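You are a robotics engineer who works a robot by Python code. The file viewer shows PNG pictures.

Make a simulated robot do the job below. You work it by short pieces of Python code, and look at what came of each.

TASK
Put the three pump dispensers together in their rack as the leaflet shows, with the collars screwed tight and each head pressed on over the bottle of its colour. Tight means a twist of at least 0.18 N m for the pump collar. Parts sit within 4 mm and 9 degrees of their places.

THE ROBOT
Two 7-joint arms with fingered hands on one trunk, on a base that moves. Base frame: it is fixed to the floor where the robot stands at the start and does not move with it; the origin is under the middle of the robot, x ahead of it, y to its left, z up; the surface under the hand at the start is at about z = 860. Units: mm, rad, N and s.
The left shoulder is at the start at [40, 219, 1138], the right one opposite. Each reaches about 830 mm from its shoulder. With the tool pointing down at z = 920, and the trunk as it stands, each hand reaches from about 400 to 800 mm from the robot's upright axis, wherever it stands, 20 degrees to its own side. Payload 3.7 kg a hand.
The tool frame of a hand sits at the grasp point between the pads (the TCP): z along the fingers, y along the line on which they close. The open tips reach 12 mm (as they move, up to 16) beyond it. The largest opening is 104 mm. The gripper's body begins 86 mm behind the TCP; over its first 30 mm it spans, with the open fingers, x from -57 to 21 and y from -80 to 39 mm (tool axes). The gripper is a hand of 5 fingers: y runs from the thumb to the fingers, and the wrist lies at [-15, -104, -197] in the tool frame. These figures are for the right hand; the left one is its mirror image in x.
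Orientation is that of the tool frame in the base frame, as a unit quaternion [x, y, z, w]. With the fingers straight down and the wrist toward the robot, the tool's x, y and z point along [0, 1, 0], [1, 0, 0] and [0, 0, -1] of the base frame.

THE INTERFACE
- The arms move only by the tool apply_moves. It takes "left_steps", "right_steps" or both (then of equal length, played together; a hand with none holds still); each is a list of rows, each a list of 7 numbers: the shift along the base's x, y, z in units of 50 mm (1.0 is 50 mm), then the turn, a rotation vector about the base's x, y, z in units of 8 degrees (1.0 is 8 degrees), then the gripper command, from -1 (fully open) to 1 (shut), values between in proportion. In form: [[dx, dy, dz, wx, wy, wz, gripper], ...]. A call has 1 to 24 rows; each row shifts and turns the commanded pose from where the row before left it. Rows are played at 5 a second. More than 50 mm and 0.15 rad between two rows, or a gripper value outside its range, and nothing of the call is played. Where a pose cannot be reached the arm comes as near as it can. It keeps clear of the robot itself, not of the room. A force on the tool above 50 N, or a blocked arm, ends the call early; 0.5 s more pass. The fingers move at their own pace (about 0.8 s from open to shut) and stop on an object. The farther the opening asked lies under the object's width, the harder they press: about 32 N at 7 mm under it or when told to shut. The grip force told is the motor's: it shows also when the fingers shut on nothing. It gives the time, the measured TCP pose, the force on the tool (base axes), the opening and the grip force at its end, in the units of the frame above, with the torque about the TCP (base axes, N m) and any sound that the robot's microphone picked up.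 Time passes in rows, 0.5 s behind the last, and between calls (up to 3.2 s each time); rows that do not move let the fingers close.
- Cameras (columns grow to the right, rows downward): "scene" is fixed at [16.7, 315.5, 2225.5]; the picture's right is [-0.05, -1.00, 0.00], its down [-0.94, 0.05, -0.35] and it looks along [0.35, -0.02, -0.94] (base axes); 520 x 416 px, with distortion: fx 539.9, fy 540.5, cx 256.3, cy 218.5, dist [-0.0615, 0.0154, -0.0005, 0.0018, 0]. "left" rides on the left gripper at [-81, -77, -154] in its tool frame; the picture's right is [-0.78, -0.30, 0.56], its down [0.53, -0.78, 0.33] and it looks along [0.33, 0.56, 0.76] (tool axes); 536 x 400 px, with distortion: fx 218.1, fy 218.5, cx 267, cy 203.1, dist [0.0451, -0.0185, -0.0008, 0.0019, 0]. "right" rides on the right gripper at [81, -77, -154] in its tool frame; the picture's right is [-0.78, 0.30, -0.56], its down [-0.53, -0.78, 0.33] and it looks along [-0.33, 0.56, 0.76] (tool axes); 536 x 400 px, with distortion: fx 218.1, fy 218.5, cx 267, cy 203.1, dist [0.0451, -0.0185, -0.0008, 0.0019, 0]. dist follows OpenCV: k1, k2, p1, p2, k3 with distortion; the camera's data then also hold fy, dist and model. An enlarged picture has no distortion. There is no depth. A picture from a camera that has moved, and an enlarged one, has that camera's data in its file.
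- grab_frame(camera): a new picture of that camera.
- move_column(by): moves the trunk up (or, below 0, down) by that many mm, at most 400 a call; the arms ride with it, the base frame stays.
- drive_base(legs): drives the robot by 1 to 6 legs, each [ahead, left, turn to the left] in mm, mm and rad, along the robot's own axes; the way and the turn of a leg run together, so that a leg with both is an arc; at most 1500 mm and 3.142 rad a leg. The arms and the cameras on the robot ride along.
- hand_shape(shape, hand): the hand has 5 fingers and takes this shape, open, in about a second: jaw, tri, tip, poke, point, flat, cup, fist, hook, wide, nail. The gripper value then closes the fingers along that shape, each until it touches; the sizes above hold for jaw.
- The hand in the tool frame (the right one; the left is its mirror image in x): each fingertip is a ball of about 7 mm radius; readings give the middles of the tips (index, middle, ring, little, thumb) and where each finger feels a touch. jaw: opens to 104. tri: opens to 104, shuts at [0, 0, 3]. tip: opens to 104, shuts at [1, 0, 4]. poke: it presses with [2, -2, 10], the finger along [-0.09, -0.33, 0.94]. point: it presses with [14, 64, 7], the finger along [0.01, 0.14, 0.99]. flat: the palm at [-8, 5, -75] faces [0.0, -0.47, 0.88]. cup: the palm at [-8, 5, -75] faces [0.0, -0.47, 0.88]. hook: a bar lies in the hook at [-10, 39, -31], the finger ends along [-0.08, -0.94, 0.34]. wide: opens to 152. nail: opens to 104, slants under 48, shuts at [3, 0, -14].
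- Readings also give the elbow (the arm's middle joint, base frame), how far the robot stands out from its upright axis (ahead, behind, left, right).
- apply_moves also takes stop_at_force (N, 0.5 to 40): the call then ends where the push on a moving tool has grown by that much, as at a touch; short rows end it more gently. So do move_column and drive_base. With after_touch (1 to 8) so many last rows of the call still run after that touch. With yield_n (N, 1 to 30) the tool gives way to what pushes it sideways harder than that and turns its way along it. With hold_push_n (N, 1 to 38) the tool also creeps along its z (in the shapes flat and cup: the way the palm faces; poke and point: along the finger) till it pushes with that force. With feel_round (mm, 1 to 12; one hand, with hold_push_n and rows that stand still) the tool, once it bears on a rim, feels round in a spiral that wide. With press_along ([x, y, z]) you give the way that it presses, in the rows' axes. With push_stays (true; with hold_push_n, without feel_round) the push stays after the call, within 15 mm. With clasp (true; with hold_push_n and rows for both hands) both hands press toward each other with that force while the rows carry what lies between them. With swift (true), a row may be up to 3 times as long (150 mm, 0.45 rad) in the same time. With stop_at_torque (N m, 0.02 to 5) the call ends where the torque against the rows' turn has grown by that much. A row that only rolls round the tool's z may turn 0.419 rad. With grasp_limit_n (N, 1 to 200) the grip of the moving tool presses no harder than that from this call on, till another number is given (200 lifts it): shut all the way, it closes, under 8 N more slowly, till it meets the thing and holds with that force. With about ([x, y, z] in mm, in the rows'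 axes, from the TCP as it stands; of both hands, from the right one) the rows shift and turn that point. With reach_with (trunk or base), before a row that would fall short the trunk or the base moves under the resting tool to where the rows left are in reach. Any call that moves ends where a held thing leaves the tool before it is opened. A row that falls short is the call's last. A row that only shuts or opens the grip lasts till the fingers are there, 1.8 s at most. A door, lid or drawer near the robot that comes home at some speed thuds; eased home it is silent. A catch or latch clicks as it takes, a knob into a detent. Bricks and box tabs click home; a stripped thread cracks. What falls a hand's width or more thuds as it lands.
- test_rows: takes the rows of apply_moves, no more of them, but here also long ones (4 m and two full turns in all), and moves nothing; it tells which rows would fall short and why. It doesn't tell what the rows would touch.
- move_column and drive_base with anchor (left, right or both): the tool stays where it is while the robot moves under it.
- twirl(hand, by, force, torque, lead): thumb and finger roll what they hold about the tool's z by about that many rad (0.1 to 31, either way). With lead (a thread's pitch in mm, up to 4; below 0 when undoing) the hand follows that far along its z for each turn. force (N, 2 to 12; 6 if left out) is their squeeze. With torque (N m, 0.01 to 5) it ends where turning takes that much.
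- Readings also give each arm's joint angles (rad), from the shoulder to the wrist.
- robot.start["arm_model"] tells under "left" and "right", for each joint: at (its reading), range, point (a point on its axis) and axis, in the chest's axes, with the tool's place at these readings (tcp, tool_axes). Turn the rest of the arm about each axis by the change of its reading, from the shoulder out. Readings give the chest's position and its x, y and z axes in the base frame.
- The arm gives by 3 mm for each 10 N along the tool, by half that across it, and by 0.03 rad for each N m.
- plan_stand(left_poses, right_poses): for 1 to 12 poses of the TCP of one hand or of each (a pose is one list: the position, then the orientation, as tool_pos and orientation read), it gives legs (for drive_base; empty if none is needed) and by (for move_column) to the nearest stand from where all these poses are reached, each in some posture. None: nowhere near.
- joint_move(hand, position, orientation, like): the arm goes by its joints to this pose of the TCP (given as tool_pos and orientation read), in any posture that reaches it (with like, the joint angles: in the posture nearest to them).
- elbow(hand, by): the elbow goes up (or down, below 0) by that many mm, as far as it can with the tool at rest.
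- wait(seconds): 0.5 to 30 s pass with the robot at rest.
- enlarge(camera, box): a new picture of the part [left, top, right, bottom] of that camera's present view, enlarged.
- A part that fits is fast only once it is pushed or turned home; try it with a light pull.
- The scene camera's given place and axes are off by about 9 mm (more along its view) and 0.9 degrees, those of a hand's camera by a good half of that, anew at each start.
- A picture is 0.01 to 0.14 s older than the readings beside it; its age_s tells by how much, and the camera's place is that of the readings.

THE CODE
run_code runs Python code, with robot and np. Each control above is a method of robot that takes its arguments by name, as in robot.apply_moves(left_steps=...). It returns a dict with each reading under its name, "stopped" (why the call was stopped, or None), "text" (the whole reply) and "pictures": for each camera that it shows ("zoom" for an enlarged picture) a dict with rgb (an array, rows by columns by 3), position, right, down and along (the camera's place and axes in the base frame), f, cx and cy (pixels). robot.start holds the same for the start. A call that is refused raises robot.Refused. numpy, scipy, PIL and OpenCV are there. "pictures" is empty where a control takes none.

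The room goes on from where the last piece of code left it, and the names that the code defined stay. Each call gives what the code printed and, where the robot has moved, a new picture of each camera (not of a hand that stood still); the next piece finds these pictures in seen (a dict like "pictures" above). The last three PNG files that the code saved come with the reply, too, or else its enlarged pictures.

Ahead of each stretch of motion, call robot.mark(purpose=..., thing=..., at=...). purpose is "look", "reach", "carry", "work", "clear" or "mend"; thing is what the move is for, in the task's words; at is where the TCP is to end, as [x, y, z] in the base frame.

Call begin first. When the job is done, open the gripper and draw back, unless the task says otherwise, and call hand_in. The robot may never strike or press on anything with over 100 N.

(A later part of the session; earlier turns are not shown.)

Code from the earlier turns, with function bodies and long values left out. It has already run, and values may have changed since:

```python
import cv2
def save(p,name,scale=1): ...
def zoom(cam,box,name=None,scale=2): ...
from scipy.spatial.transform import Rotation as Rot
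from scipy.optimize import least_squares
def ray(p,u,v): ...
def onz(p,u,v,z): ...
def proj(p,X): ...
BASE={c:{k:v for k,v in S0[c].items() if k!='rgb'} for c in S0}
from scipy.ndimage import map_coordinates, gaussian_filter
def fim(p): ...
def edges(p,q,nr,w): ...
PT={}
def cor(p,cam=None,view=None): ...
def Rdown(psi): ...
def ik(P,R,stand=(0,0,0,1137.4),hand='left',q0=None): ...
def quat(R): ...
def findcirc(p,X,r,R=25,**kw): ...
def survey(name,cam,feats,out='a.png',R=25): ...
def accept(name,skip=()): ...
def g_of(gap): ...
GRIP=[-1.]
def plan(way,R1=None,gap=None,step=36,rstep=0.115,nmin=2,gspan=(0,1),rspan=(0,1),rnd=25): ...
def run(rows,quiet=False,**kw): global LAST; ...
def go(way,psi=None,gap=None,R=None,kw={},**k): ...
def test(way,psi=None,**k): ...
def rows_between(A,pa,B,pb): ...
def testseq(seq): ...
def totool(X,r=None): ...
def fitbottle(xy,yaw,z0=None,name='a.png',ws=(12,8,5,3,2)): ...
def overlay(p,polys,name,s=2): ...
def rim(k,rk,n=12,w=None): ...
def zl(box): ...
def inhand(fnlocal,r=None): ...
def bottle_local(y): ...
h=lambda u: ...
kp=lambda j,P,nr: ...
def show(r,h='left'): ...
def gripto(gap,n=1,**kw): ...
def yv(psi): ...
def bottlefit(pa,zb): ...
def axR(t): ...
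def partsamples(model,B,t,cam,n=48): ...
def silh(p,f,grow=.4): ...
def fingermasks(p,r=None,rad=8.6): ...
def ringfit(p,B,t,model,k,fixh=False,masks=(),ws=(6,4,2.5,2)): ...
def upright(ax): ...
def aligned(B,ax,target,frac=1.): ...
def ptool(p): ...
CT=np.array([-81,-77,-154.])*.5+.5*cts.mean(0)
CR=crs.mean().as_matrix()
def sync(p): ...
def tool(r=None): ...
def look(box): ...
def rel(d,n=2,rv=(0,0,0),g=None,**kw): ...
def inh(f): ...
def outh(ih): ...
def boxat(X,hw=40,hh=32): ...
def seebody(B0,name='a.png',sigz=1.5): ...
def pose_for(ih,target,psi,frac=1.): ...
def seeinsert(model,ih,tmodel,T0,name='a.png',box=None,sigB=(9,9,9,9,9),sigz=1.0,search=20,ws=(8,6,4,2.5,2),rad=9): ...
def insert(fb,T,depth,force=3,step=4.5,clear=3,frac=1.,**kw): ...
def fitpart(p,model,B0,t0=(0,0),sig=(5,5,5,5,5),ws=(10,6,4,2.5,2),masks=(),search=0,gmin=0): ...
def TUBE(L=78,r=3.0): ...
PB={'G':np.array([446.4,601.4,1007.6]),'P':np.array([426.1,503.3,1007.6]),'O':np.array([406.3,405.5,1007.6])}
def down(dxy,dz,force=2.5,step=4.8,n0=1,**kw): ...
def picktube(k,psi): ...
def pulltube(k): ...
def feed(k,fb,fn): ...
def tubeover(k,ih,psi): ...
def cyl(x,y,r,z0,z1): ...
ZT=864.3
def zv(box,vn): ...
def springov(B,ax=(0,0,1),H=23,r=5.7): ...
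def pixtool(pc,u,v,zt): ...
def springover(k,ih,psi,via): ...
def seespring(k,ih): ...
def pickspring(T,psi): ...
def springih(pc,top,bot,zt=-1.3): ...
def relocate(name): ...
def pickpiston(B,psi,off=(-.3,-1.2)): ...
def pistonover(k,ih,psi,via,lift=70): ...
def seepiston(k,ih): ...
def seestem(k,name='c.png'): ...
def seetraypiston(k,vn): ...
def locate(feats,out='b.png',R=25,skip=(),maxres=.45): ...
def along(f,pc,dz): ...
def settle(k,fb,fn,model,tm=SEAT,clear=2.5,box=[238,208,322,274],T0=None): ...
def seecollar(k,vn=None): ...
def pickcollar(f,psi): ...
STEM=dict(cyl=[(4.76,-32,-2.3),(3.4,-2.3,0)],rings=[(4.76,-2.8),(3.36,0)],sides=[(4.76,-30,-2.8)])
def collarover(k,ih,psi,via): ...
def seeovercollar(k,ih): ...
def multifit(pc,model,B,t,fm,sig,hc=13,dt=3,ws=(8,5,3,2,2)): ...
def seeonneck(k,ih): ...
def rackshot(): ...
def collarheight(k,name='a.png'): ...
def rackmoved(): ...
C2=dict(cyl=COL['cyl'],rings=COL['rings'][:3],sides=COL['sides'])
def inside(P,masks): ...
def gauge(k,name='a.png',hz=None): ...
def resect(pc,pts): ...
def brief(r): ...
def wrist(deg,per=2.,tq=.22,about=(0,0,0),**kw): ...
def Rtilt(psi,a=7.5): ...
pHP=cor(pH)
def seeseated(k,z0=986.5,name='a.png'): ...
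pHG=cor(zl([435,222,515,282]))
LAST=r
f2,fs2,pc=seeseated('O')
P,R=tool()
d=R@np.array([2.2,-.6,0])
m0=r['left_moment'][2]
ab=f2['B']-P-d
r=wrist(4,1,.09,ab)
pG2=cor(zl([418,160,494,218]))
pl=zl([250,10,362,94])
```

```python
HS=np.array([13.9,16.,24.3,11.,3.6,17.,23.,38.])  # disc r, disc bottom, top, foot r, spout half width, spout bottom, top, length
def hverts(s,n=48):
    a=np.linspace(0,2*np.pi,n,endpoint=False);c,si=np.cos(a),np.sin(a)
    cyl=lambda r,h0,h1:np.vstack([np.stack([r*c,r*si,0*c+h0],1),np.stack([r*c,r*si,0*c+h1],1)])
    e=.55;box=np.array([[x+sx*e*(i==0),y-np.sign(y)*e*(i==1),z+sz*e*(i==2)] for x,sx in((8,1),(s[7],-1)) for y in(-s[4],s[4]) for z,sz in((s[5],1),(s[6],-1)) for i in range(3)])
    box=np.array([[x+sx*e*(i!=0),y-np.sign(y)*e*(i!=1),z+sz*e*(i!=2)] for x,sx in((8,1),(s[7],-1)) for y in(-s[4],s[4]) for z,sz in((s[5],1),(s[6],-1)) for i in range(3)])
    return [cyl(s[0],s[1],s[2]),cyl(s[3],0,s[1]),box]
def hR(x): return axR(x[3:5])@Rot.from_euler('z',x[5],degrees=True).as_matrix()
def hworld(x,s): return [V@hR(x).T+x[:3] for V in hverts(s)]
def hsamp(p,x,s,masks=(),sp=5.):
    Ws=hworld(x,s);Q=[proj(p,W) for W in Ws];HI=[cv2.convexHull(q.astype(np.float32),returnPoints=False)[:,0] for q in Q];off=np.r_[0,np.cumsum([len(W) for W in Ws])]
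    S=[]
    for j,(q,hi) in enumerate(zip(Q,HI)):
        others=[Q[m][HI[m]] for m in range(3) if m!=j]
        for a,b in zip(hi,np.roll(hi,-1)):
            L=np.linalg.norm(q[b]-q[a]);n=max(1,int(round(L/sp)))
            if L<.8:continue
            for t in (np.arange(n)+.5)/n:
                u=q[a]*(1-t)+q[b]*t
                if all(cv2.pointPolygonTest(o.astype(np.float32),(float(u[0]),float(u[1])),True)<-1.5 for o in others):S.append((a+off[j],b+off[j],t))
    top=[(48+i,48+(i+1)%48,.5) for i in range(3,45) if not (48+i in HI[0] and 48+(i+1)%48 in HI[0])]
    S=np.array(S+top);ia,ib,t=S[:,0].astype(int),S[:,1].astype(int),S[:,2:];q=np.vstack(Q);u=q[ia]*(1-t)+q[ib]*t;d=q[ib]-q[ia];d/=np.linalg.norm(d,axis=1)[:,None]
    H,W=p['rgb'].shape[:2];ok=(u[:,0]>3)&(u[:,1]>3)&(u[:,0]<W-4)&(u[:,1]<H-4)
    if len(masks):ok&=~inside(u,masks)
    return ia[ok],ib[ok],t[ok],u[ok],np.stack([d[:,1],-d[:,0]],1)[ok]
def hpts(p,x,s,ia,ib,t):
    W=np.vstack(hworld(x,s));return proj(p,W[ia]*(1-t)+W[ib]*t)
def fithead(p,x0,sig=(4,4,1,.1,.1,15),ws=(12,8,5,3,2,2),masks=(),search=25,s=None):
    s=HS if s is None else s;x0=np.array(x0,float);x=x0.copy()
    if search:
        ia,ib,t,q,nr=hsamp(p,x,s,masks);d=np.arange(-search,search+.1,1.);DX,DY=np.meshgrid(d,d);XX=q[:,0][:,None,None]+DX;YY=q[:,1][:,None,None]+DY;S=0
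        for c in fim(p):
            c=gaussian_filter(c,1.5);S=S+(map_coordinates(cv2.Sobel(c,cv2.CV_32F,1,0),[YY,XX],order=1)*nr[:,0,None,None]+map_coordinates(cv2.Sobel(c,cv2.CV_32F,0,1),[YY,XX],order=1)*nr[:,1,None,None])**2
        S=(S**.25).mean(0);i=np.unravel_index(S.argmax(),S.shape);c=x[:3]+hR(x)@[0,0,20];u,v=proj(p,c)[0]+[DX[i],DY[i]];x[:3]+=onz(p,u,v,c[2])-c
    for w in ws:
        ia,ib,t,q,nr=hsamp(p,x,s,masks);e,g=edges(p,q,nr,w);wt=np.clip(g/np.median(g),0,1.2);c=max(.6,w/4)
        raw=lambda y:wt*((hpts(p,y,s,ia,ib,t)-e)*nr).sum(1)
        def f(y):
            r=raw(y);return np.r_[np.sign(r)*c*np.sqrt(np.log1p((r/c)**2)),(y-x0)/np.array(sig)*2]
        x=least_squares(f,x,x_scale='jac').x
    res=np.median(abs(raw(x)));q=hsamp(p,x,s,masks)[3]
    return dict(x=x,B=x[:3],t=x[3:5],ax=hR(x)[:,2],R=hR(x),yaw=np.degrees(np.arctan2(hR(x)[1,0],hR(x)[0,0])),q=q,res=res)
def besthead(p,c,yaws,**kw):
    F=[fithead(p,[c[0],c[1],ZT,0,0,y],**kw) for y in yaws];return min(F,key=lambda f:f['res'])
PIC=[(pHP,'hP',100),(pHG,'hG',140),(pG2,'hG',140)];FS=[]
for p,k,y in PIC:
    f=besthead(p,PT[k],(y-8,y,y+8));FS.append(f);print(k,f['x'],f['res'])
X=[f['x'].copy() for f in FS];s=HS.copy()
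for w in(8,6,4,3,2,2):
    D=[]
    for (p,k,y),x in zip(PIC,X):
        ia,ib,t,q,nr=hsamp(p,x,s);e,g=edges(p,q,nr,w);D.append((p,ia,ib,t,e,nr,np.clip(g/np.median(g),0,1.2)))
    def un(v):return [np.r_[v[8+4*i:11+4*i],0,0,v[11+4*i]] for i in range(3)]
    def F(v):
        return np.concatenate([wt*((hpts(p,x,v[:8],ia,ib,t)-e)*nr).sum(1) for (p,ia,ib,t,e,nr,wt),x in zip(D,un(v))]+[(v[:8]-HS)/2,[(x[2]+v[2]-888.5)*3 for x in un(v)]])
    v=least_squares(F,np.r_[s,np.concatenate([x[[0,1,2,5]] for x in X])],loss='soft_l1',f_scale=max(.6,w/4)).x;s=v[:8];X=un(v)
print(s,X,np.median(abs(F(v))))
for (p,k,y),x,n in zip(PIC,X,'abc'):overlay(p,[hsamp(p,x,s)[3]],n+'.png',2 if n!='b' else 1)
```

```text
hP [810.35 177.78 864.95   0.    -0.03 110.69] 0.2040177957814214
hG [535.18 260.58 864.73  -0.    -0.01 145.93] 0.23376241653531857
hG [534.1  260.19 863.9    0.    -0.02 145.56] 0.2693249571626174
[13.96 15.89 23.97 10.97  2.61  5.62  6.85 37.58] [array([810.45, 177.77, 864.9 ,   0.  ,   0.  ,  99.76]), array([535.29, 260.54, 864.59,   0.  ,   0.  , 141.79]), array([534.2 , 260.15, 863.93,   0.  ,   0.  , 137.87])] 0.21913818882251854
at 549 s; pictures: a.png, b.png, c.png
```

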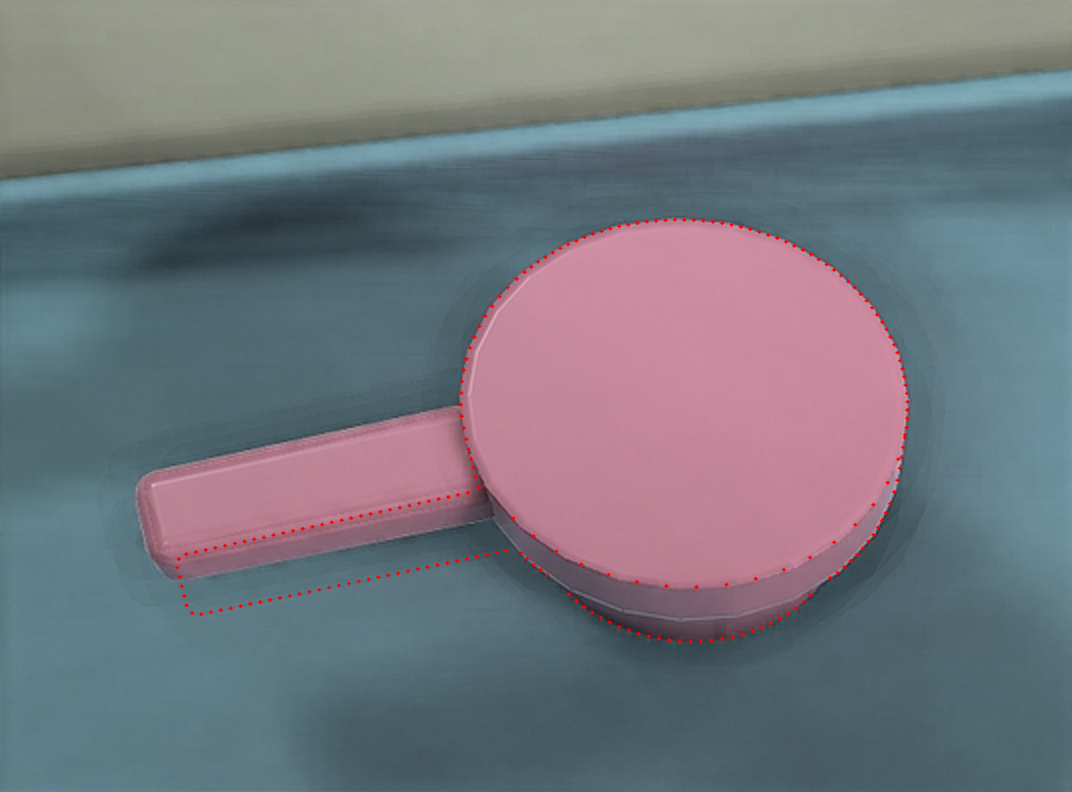

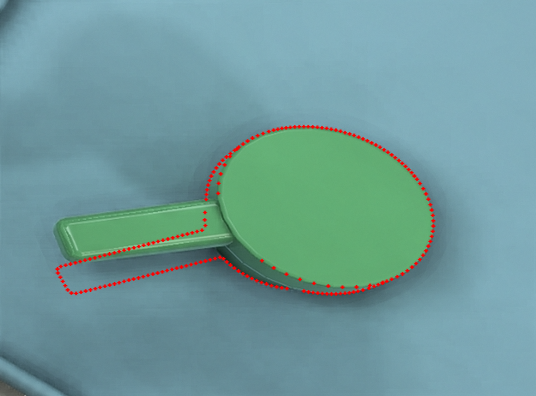

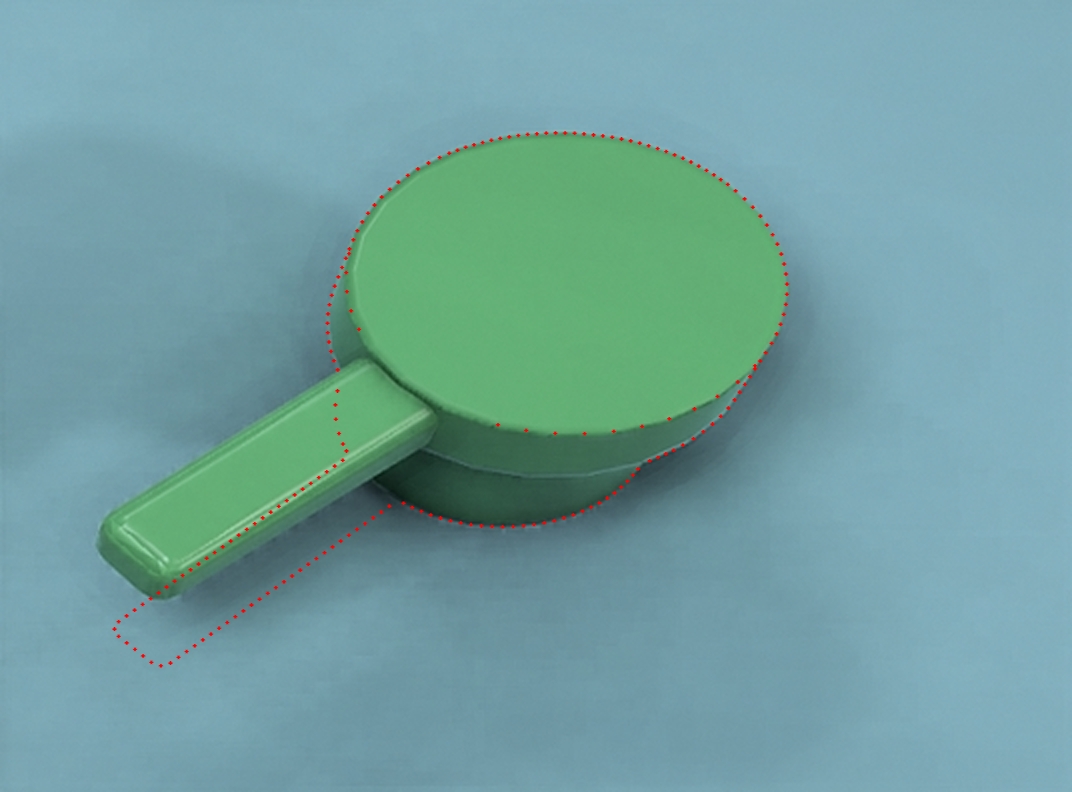

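```python
HS=np.array([13.96,15.9,24.,10.97,3.5,17.,23.,37.])
for i,uv in enumerate([(143,512),(128,476),(130,540)]):
    t=onz(PIC[i][0],uv[0]/2,uv[1]/2,X[i][2]+23)-X[i][:3];X[i][5]=np.degrees(np.arctan2(t[1],t[0]));print(X[i][5],np.hypot(*t[:2]))
s=HS.copy()
for w in(5,4,3,2,2):
    D=[]
    for (p,k,y),x in zip(PIC,X):
        ia,ib,t,q,nr=hsamp(p,x,s);e,g=edges(p,q,nr,w);D.append((p,ia,ib,t,e,nr,np.clip(g/np.median(g),0,1.2)))
    v=least_squares(F,np.r_[s,np.concatenate([x[[0,1,2,5]] for x in X])],loss='soft_l1',f_scale=max(.6,w/4)).x;s=v[:8];X=un(v)
print(s,X,np.median(abs(F(v))))
for (p,k,y),x,n in zip(PIC,X,'abc'):overlay(p,[hsamp(p,x,s)[3]],n+'.png',1)
```

```text
98.63779971001911 37.39907049696788
133.4171346835549 37.68876187987352
132.6738792473968 37.43109447038888
[13.96 15.93 24.01 10.98  3.   15.46 25.01 37.53] [array([810.39, 177.79, 864.98,   0.  ,   0.  ,  99.4 ]), array([535.29, 260.55, 864.55,   0.  ,   0.  , 132.63]), array([534.5 , 260.04, 863.39,   0.  ,   0.  , 133.22])] 0.2818868582755543
at 549 s; pictures: a.png, b.png, c.png
```

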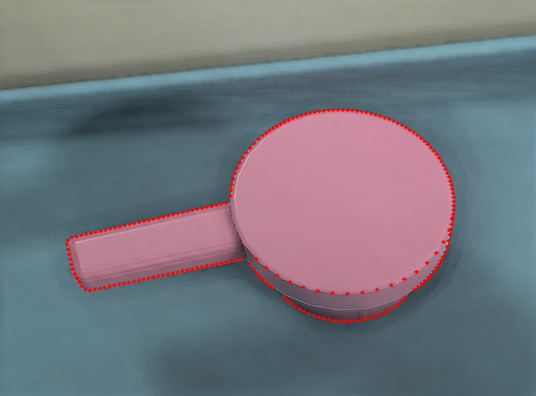

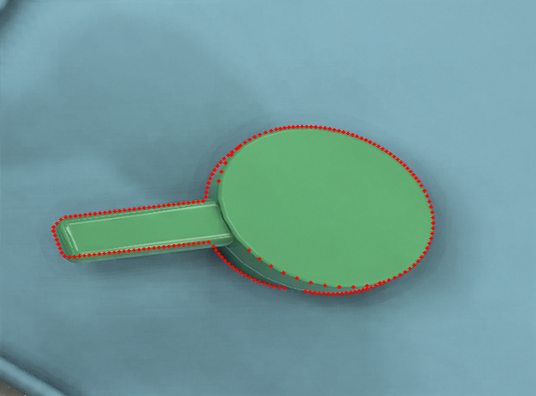

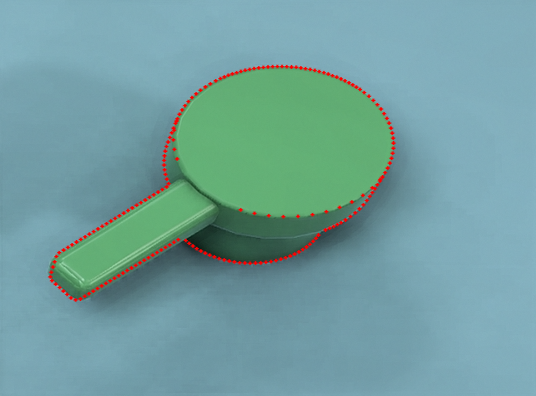

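```python
def chroma(p,k=600,wi=.35):
    q=dict(p);a=p['rgb'].astype(np.float32);S=a.sum(2)+45
    q['_f']=[gaussian_filter(c.astype(np.float32),.8) for c in(k*(a[...,0]-a[...,2])/S*.7,k*(2*a[...,1]-a[...,0]-a[...,2])/S*.45,wi*a.mean(2))];return q
PIC=[(chroma(p),k,y) for p,k,y in PIC]
s=np.array([13.96,15.9,24.,10.97,4.,16.5,23.5,37.6]);HS=s.copy()
for w in(5,4,3,2,2):
    D=[]
    for (p,k,y),x in zip(PIC,X):
        ia,ib,t,q,nr=hsamp(p,x,s);e,g=edges(p,q,nr,w);D.append((p,ia,ib,t,e,nr,np.clip(g/np.median(g),0,1.2)))
    v=least_squares(F,np.r_[s,np.concatenate([x[[0,1,2,5]] for x in X])],loss='soft_l1',f_scale=max(.6,w/4)).x;s=v[:8];X=un(v)
print(s,X,np.median(abs(F(v))));HS=s.copy()
for (p,k,y),x,n in zip(PIC[1:],X[1:],'ab'):overlay(p,[hsamp(p,x,s)[3]],n+'.png',1)
def spoutfit(p,x,span=16,step=2,masks=(),**kw):
    """scan the yaw on the spout's outline alone, then fit"""
    best=(-1,0)
    for y in np.arange(-span,span+.1,step/2):
        x1=np.array(x,float);x1[5]+=y;ia,ib,t,q,nr=hsamp(p,x1,HS,masks);m=ia>=192
        if m.sum()<6:continue
        g=np.sqrt(sum((map_coordinates(c,(q[m]+1.5*nr[m]).T[::-1],order=1)-map_coordinates(c,(q[m]-1.5*nr[m]).T[::-1],order=1))**2 for c in fim(p)))
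        sc=np.sqrt(g).mean()
        if sc>best[0]:best=(sc,y)
    x1=np.array(x,float);x1[5]+=best[1];return fithead(p,x1,masks=masks,search=0,ws=(5,3,2,2),**kw)
ps=chroma(cor(zoom('scene',[270,112,340,168]),'scene'));Q=[]
for k,y in(('hO',147),('hP',100)):
    f=fithead(ps,[*PT[k][:2],ZT,0,0,y],ws=(4,3,2),search=12);f['x'][5]=y;f=spoutfit(ps,f['x'],20);print(k,f['x'],f['res']);Q.append(f['q'])
overlay(ps,Q,'c.png')
```

```text
[13.96 15.75 23.27 11.06  3.55 15.6  22.63 37.55] [array([810.15, 177.82, 866.34,   0.  ,   0.  ,  99.09]), array([535.25, 260.54, 865.28,   0.  ,   0.  , 133.2 ]), array([534.07, 260.18, 864.75,   0.  ,   0.  , 133.55])] 0.19674607720139378
hO [767.1   95.13 864.34   0.     0.   146.49] 0.16472760293410485
hP [810.34 176.74 864.51   0.     0.    99.16] 0.2364736673796608
at 549 s; pictures: a.png, b.png, c.png
```

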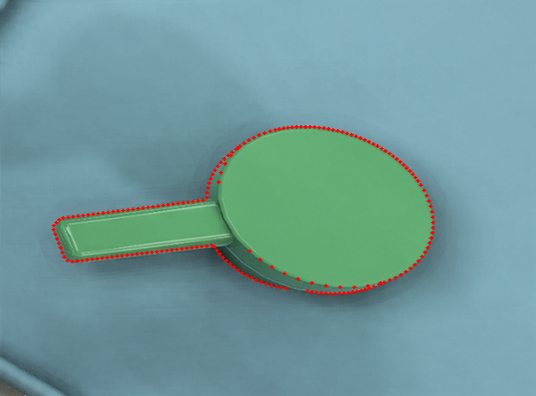

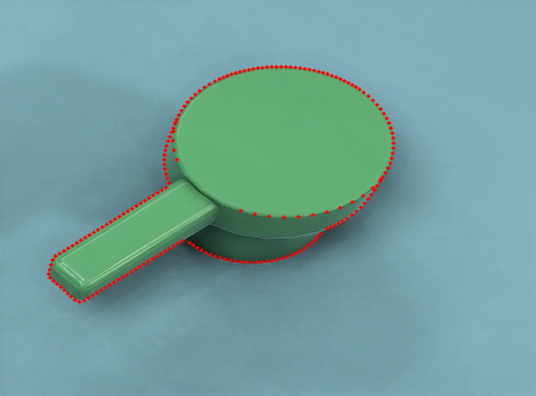

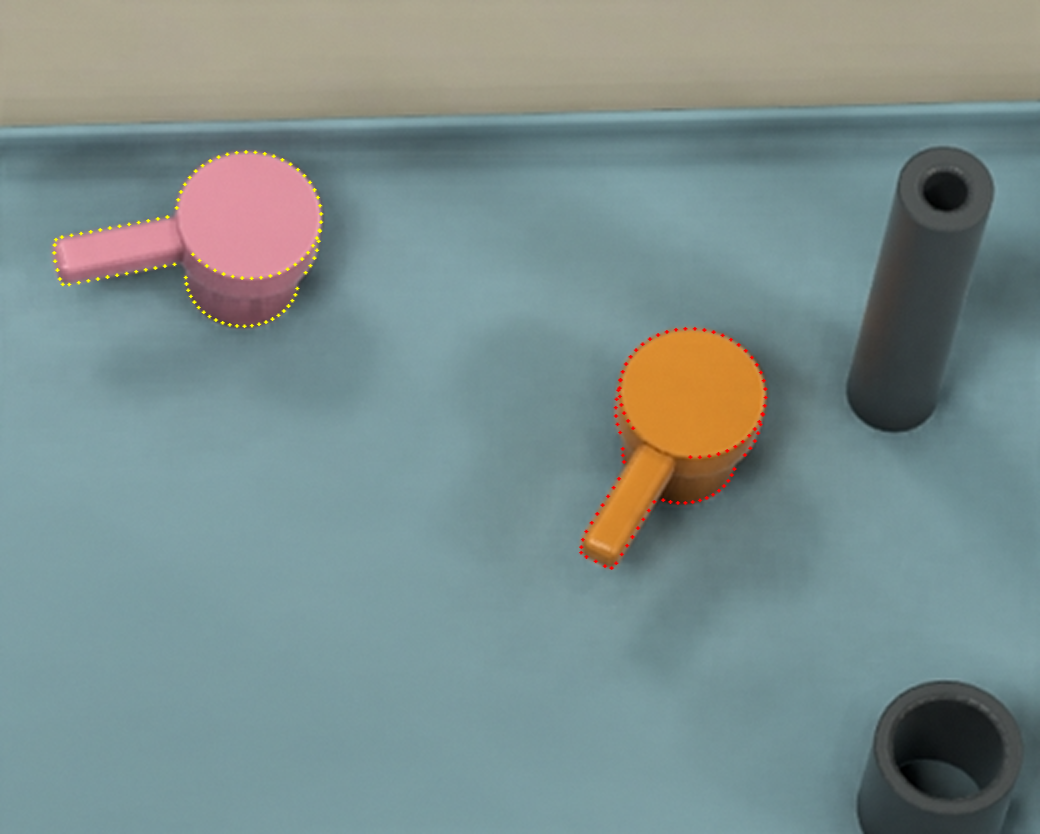

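```python
HS=np.array([13.96,15.9,23.8,11.,3.55,16.,23.,37.55])
HY=dict(G=133.3,P=99.1,O=146.5)
save(zl([165,120,235,172]),'a.png',2);zoom('scene',[78,190,134,228],'b.png');save(zl([225,100,355,175]),'c.png',2)
q0=np.array(LAST['left_joint angles'])
for k in 'GPO':
    for psi in(65,80,95,110):
        print(k,psi,ik(PB[k]+[0,0,60],Rtilt(psi,4),(68,-98,-14.7,1222),q0=np.array([1.4,2.1,-1.5,2,1,-1.3,1.6])))
for k,ps_ in(('G',(45,65)),('P',(10,30)),('O',(35,45,56))):
    for psi in ps_:print('h',k,psi,ik(PT['h'+k],Rtilt(psi,4),(68,-98,-14.7,1222),q0=np.array([1.2,1.1,-1.5,1.2,1,-.9,1.2])))
print([j['range'] for j in robot.start['arm_model']['left']['joints']] if isinstance(robot.start['arm_model']['left'],dict) and 'joints' in robot.start['arm_model']['left'] else robot.start['arm_model']['left'])
```

```text
G 65 (array([ 1.23,  2.1 , -1.34,  1.52,  1.26, -1.06,  0.99]), np.float64(0.004884758857430666), np.float64(0.46811142158141594))
G 80 (array([ 1.02,  2.07, -1.24,  1.53,  1.23, -1.14,  1.34]), np.float64(0.004082479501017505), np.float64(0.4941239394998034))
G 95 (array([ 0.75,  2.05, -1.09,  1.49,  1.28, -1.23,  1.62]), np.float64(0.003988717342729043), np.float64(0.5194531194671308))
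G 110 (array([ 0.45,  2.04, -0.92,  1.41,  1.4 , -1.3 ,  1.85]), np.float64(0.004969955273262235), np.float64(0.5304508261666179))
P 65 (array([ 1.28,  2.22, -1.33,  1.95,  1.14, -1.21,  1.29]), np.float64(0.010333213880909358), np.float64(0.34325566643683336))
P 80 (array([ 1.06,  2.18, -1.22,  1.95,  1.15, -1.3 ,  1.63]), np.float64(0.008711768257383522), np.float64(0.38232015189041446))
P 95 (array([ 0.8 ,  2.15, -1.08,  1.91,  1.23, -1.38,  1.91]), np.float64(0.008198905566285846), np.float64(0.4107783201560009))
P 110 (array([ 0.53,  2.15, -0.92,  1.83,  1.38, -1.43,  2.15]), np.float64(0.009278247402301019), np.float64(0.41876413382784294))
O 65 (array([ 1.24,  2.27, -1.27,  2.31,  1.11, -1.36,  1.58]), np.float64(0.02818103623841538), np.float64(0.20629959269838638))
O 80 (array([ 0.98,  2.22, -1.11,  2.29,  1.17, -1.44,  1.92]), np.float64(0.025783077383567037), np.float64(0.22190662622552404))
O 95 (array([ 0.72,  2.2 , -0.94,  2.24,  1.28, -1.5 ,  2.21]), np.float64(0.022951839204189205), np.float64(0.2726800512019709))
O 110 (array([ 0.48,  2.2 , -0.79,  2.16,  1.44, -1.54,  2.44]), np.float64(0.021124333656655163), np.float64(0.3523956089757494))
h G 45 (array([ 0.27,  1.54, -0.77,  2.13,  0.57, -1.27,  1.95]), np.float64(0.011880212724484088), np.float64(0.3788691884603437))
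h G 65 (array([ 0.67,  1.42, -1.1 ,  2.08,  0.66, -1.57,  2.19]), np.float64(0.017869169702059783), np.float64(0.4307235748347944))
h P 10 (array([ 1.05,  0.78, -1.01,  0.91,  0.89, -0.9 ,  0.6 ]), np.float64(0.010945879681178137), np.float64(0.8709739721270313))
h P 30 (array([ 1.09,  0.73, -1.06,  0.92,  0.67, -1.06,  1.08]), np.float64(0.006005164023847094), np.float64(0.8832386438432467))
h O 35 (array([ 1.12,  0.72, -1.24,  1.2 ,  0.62, -1.28,  1.47]), np.float64(0.004114479285899699), np.float64(0.7249681367089089))
h O 45 (array([ 1.17,  0.67, -1.32,  1.14,  0.63, -1.37,  1.63]), np.float64(0.0055390670016822905), np.float64(0.6373728807509105))
h O 56 (array([ 1.23,  0.6 , -1.39,  1.05,  0.68, -1.45,  1.79]), np.float64(0.00718524322283104), np.float64(0.5550040077108536))
{'at': [1.11893, 1.03219, -0.41207, 1.89473, 1.14703, -1.82335, 0.50475], 'range': [[-1.15192, 2.96706], [-0.40143, 2.56563], [-2.56563, 2.56563], [0.03491, 2.51327], [-2.86234, 2.86234], [-2.00713, 2.00713], [-3.00197, 3.00197]], 'point': [[37.8, 149.2, 0.8], [37.8, 217.8, 0.9], [81.8, 299.5, -20.2], [198.5, 486.0, -56.0], [260.9, 457.1, 10.7], [365.3, 363.7, 152.2], [398.5, 363.8, 108.4]], 'axis': [[0.0, -1.0, -0.0012], [0.435, -0.0011, 0.9005], [-0.4619, -0.8587, 0.2221], [0.534, -0.4692, -0.7033], [-0.5243, 0.4688, -0.7108], [-0.385, -0.8751, -0.2932], [-0.6044, -0.001, 0.7967]], 'slides': [False, False, False, False, False, False, False], 'tcp': [470.4, 348.9, -44.7], 'tool_axes': [[-0.0003, 1.0, 0.001], [1.0, 0.0003, 0.0033], [0.0033, 0.001, -1.0]]}
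at 549 s; pictures: a.png, b.png, c.png
```

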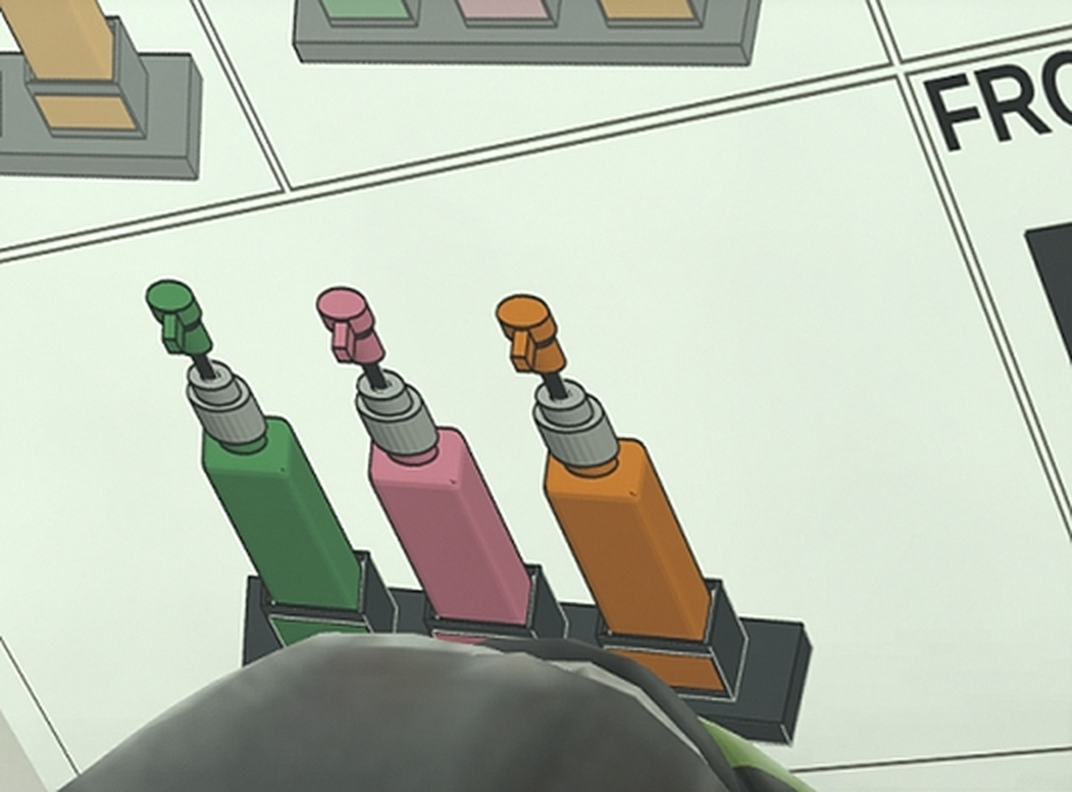

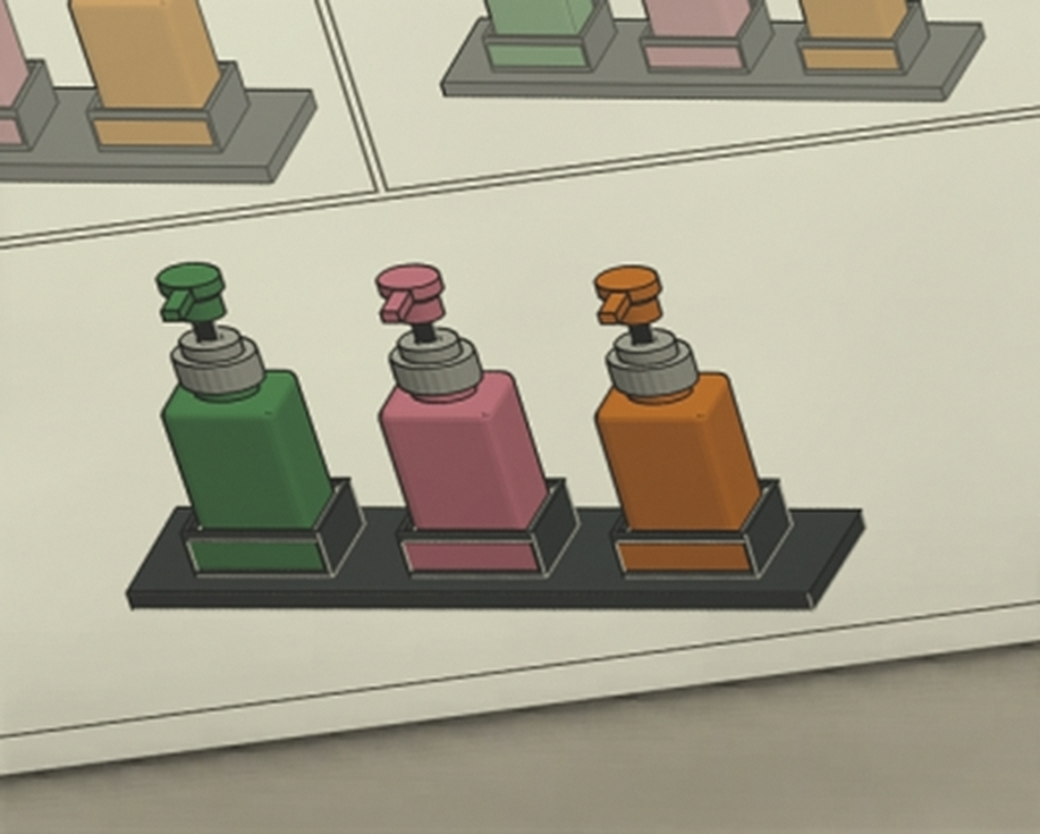

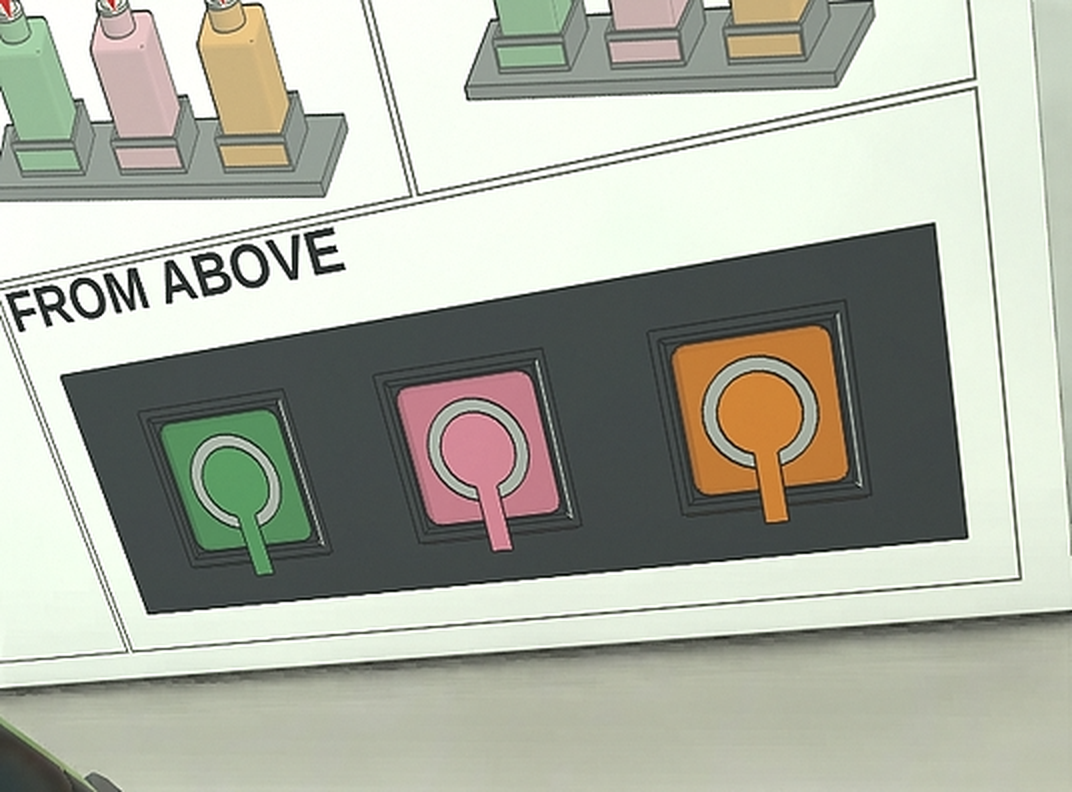

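```python
robot.mark(purpose='clear',thing='pump collar on the orange bottle',at=[405,409,1065])
r=gripto(46,2)
P,R=tool();c=PT['hG']
robot.mark(purpose='reach',thing='green head',at=[535,260,888])
R1=Rdown(63);H=np.r_[c[:2]-(R1@np.array([0,-1,3.6]))[:2],912]
rows=plan([[P[0],P[1],1072],[500,310,1060],[H[0],H[1],950],H],R1,gap=44,rnd=[12,50,25],rspan=(.2,.85))
t=robot.test_rows(left_steps=rows[:24])['text'];print(len(rows),t)
def seehead(k,name='a.png'):
    c=PT['h'+k];pc=chroma(look(boxat(np.r_[c[:2],880]+8*np.r_[yv(HY[k])[:2],0],52,39)));fm=fingermasks(pc,rad=8.6)+thumbmask(pc)
    f=fithead(pc,[*c[:2],ZT,0,0,HY[k]],masks=fm,sig=(4,4,1.5,.1,.1,1.5),ws=(6,4,3,2));print(f['x'],f['res'],'in tool',totool(f['B']+[0,0,20]));overlay(pc,[f['q']]+[m for m in fm],name);return f,pc
TM=np.array([[150,215],[197,223],[216,226],[232,234],[245,248],[251,264],[253,276],[250,292],[240,306],[150,306]],float)
def thumbmask(pc):
    P,R=tool();c=dict(BASE['left']);c.update(position=P+R@CT,right=R@CR[:,0],down=R@CR[:,1],along=R@CR[:,2],cam='left');c=cor(c)
    X=np.array([(lambda o,d:o+d*100)(*ray(c,u,v)) for u,v in TM]);return [proj(pc,X).astype(np.float32)]
if t.startswith('every'):
    r=run(rows);f,pc=seehead('G')
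    p=zoom('scene',[105,222,245,300],'b.png')
```

```text
t 550.8 P [404.8 410.8 998.9] psi 36.2 zax [0.087, -0.12] F [1.0, 0.0, -0.8] M [-0.01, -0.01, 0.03] gap 47.0 grip 0.0
   q [1.262, 2.395, -1.602, 2.21, 1.136, -0.702, 1.025] elbow [15.3, 377.9, 1288.8] touch None
13 every row is in reach
left fingertips at the last pose, as now bent (base frame): [[548.0, 287.0, 907.0], [525.0, 261.0, 959.0], [510.0, 266.0, 968.0], [499.0, 269.0, 975.0], [520.0, 232.0, 908.0]]
t 554.3 P [535.4 260.7 911. ] psi 62.8 zax [0.0, 0.002] F [-0.4, 0.3, 0.6] M [0.06, -0.01, 0.02] gap 44.9 grip 0.0
   q [0.735, 1.421, -1.063, 2.101, 0.733, -1.662, 2.07] elbow [288.3, 393.2, 1176.2] touch None
[534.78 261.32 864.    -0.     0.   133.44] 0.20256674717712517 in tool [ 0.8  -0.18 27.31]
at 554 s; pictures: scene, left, a.png, b.png
```

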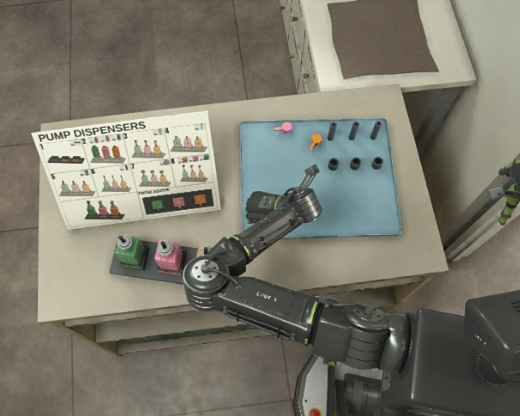

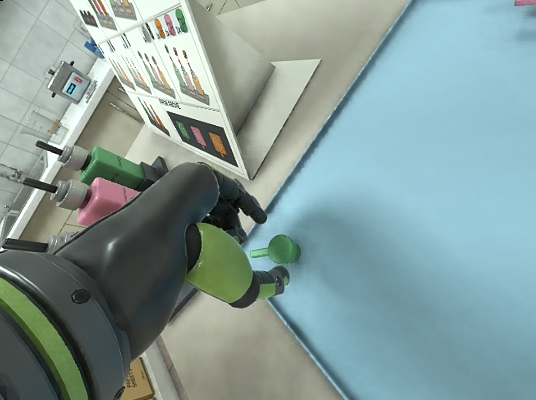

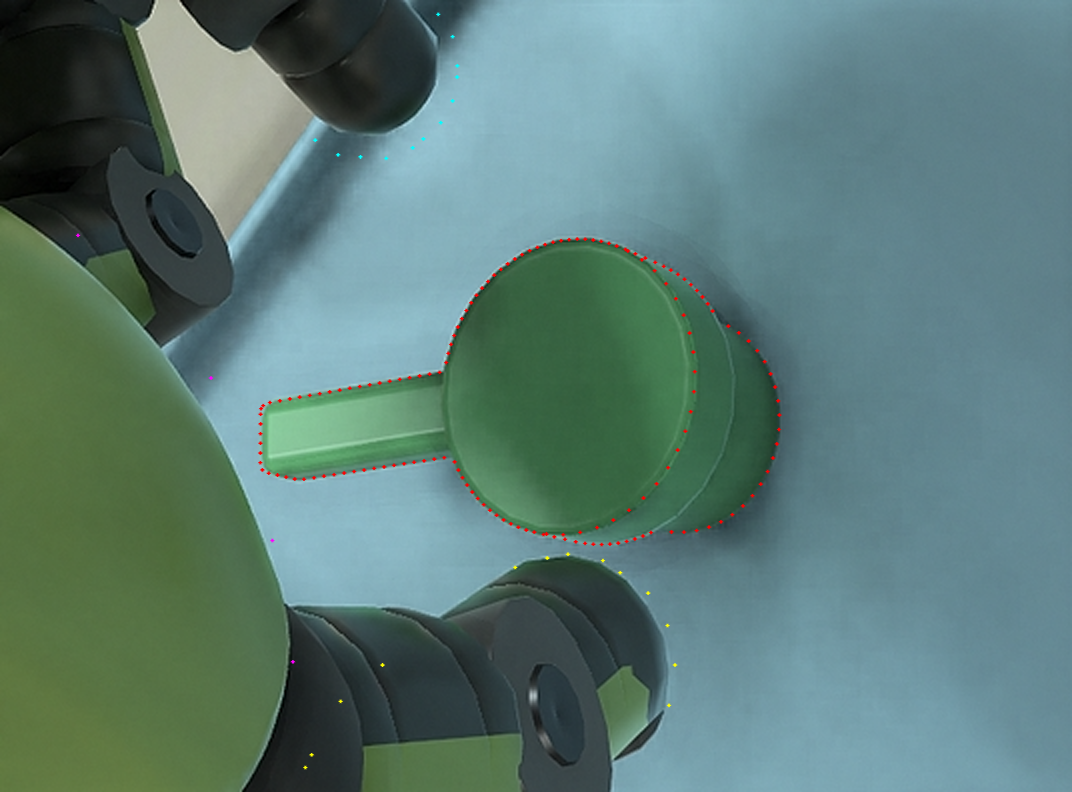

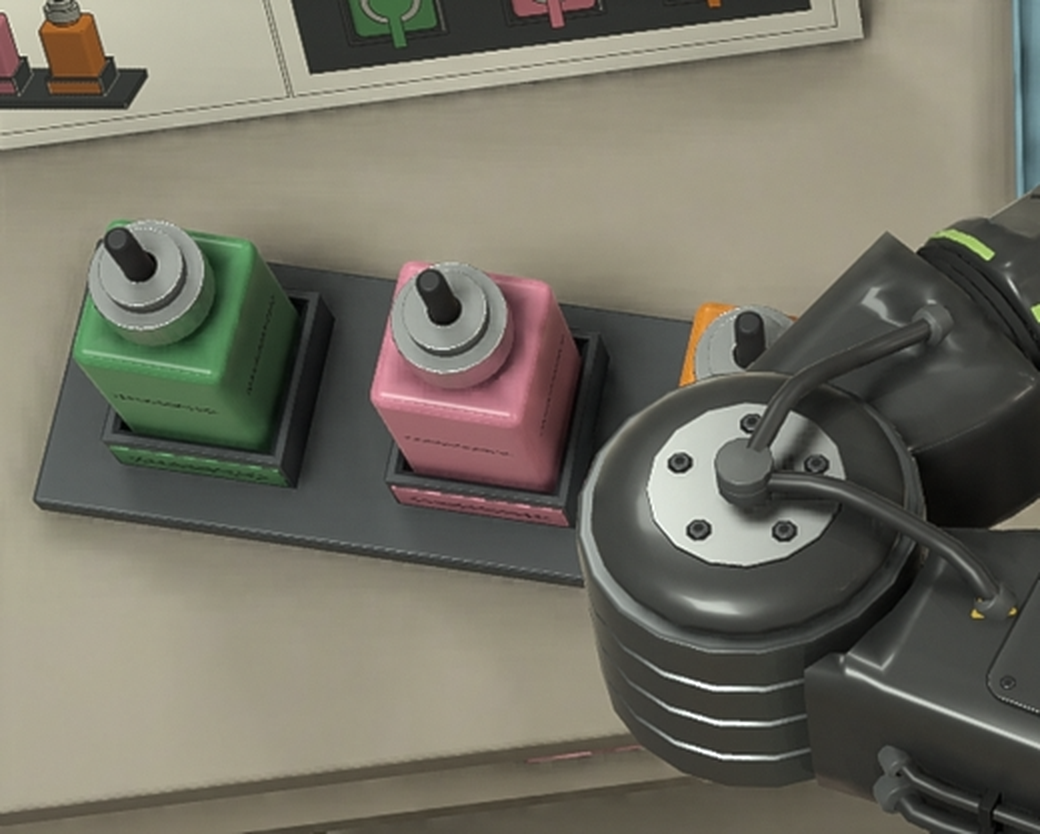

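```python
def heldhead(x0,name='b.png',sig=(3,3,3,5,5,5),search=20):
    pc=chroma(look([232,210,316,273]));fm=fingermasks(pc,rad=8.6)+thumbmask(pc)
    F=[fithead(pc,np.array(x0)+[0,0,0,a,b,0],masks=fm,sig=sig,ws=(8,5,3,2,2),search=search) for a,b in((0,0),(3,0),(-3,0),(0,3),(0,-3))]
    F.sort(key=lambda f:f['res']);g=F[0]
    for f in F[:3]:print('  ',f['x'],'%.2f'%f['res'])
    print('head',g['x'],'yaw %.1f'%g['yaw'],'in tool',totool(g['B']+20*g['ax']));overlay(pc,[g['q']],name);return g,pc,fm
def pickhead(f,R,lim=10):
    r=go(f['B']+[0,0,19.8]-R@np.array([0,-1,3.6]),R=R,step=10)
    r=gripto(0,2,grasp_limit_n=lim);print(r['left_fingertips'])
    return heldhead(f['x'])
g,pc,fm=pickhead(f,Rdown(63))
```

```text
t 555.5 P [533.9 261.4 888.1] psi 63.3 zax [0.006, 0.001] F [-0.1, 0.5, 1.0] M [-0.01, 0.02, 0.0] gap 44.9 grip 0.2
   q [0.689, 1.4, -1.089, 2.072, 0.684, -1.616, 2.112] elbow [289.0, 389.5, 1170.9] touch None
t 557.6 P [534.1 261.5 888.2] psi 63.3 zax [0.006, 0.001] F [-0.2, 0.3, 0.0] M [0.01, 0.0, 0.02] gap 24.0 grip 9.8
   q [0.689, 1.4, -1.089, 2.072, 0.684, -1.618, 2.112] elbow [289.0, 389.5, 1170.9] touch [[0.1, 13.3, 4.7], None, None, None, [0.4, -14.7, 2.4]]
[[-0.1, 17.3, 4.0], [8.4, -4.2, -53.8], [25.4, -6.7, -62.1], [36.3, -7.9, -67.4], [-0.3, -20.1, 3.7]]
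   [534.85 261.9  864.71   0.3   -0.32 135.62] 0.16
   [534.87 261.84 864.91   0.77  -0.16 135.67] 0.17
   [534.86 261.85 864.87   0.63  -0.18 135.66] 0.18
head [534.85 261.9  864.71   0.3   -0.32 135.62] yaw 135.6 in tool [-0.27  0.13  3.08]
at 558 s; pictures: scene, left, b.png
```

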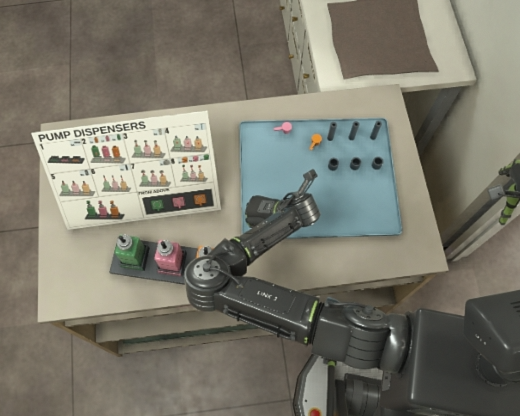

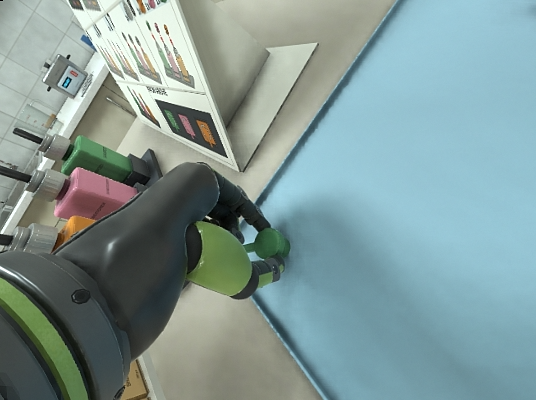

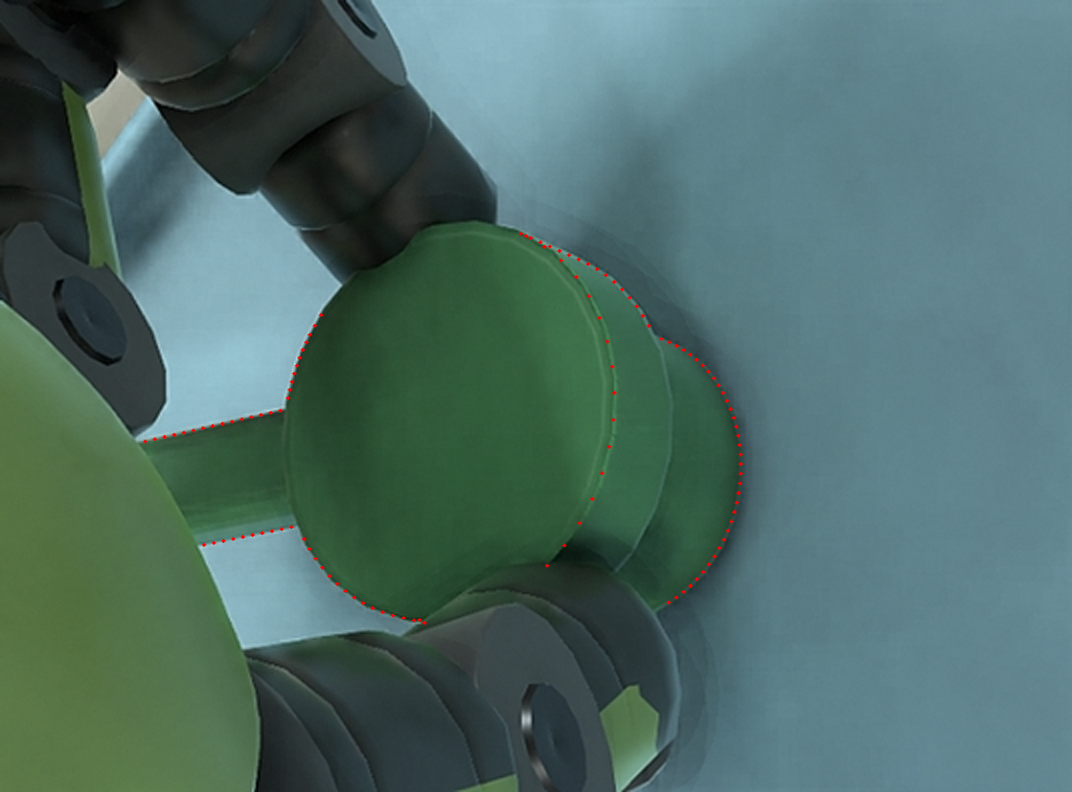

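```python
YAW=167.5
def hin(g):
    P,R=tool();return (g['B']-P)@R,R.T@g['R']
def hout(ih):
    P,R=tool();Rh=R@ih[1];a=Rh[:,2];t=np.array([np.degrees(-np.arcsin(a[1])),np.degrees(np.arctan2(a[0],a[2]))]);Z=axR(t).T@Rh
    return np.r_[P+R@ih[0],t,np.degrees(np.arctan2(Z[1,0],Z[0,0]))]
def hpose(ih,B,yaw=YAW):
    R=Rot.from_euler('z',yaw,degrees=True).as_matrix()@ih[1].T;return np.array(B)-R@ih[0],R
def hsil(pc,x,grow=1.):
    s=HS+np.array([grow,-grow,grow,grow,grow,-grow,grow,grow]);return [cv2.convexHull(proj(pc,W).astype(np.float32))[:,0] for W in hworld(x,s)]
CTOP=dict(cyl=C2['cyl'],rings=C2['rings']+[(5.55,25.7)],sides=C2['sides'])
def seeoverstem(k,ih,name='a.png'):
    g,_,_=heldhead(hout(ih),'b.png',search=10)
    pc=look([238,208,338,283]);fm=fingermasks(pc,rad=8.6)+thumbmask(pc)+hsil(pc,g['x'],.6)
    fs=dict(B=PB[k]+[0,0,33],t=(0,0),model=dict(cyl=[(6.5,-28,0)]));best=[]
    for dz in(-3,0,3):
        B0=onz(pc,*proj(pc,np.r_[PB[k][:2],1006])[0],1006+dz)-[0,0,20]
        best.append(fitpart(pc,C2,B0,masks=fm+silh(pc,fs),sig=(3,3,2,.3,.3),search=25,ws=(6,4,3,2,2)))
    fc=min(best,key=lambda f:f['res']);S2=dict(cyl=STEM['cyl'],rings=STEM['rings'],sides=[(4.76,-25,-2.8)])
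    fs=fitpart(pc,S2,fc['B']+[0,0,53.6],masks=fm,sig=(1,1,.3,1.5,1.5),search=6,ws=(8,6,4,2.5,2))
    print('collar',fc['B'],'res %.2f'%fc['res'],'stem top',fs['B'],fs['t'],'res %.2f'%fs['res'],'offset',fs['B']-g['B'])
    overlay(pc,[g['q'][:0].reshape(0,2),fc['q'],fs['q']],name);return g,fc,fs,pc
def headover(k,g,way,rnd,rspan=(.15,.85)):
    ih=hin(g);P,R=tool();P1,R1=hpose(ih,PB[k]+[0,0,32.5+19])
    robot.mark(purpose='carry',thing={'G':'green','P':'pink','O':'orange'}[k]+' head',at=[*PB[k][:2].round().tolist(),1052])
    rows=plan([P+[0,0,75]]+way+[P1+[0,0,12],P1],R1,rnd=rnd,rspan=rspan);t=robot.test_rows(left_steps=rows[:24])['text']
    if not t.startswith('every'):print(t);return [None]*4
    r=run(rows);return seeoverstem(k,ih)
g2,fc,fs,pc=headover('G',g,[[490,350,1095]],[30,60,10])
```

```text
t 561.3 P [ 444.4  598.7 1082. ] psi 95.2 zax [-0.004, -0.004] F [0.8, 0.1, 0.3] M [-0.02, -0.01, 0.0] gap 23.9 grip 10.4
   q [0.997, 1.96, -1.079, 1.447, 1.143, -1.487, 1.489] elbow [154.2, 415.0, 1284.0] touch [[0.1, 12.7, 3.8], None, None, None, [0.4, -13.5, 2.8]]
   [ 447.31  600.72 1058.16    0.21    0.42  167.73] 0.16
   [ 447.31  600.72 1058.16    0.17    0.41  167.74] 0.17
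   [ 447.31  600.72 1058.16    0.21    0.44  167.74] 0.17
head [ 447.31  600.72 1058.16    0.21    0.42  167.73] yaw 167.7 in tool [-0.39  0.11  3.2 ]
collar [448.24 603.46 986.7 ] res 0.38 stem top [ 448.22  603.92 1040.3 ] [-0.1   0.29] res 0.19 offset [  0.91   3.19 -17.85]
at 561 s; pictures: scene, left, b.png, a.png
```

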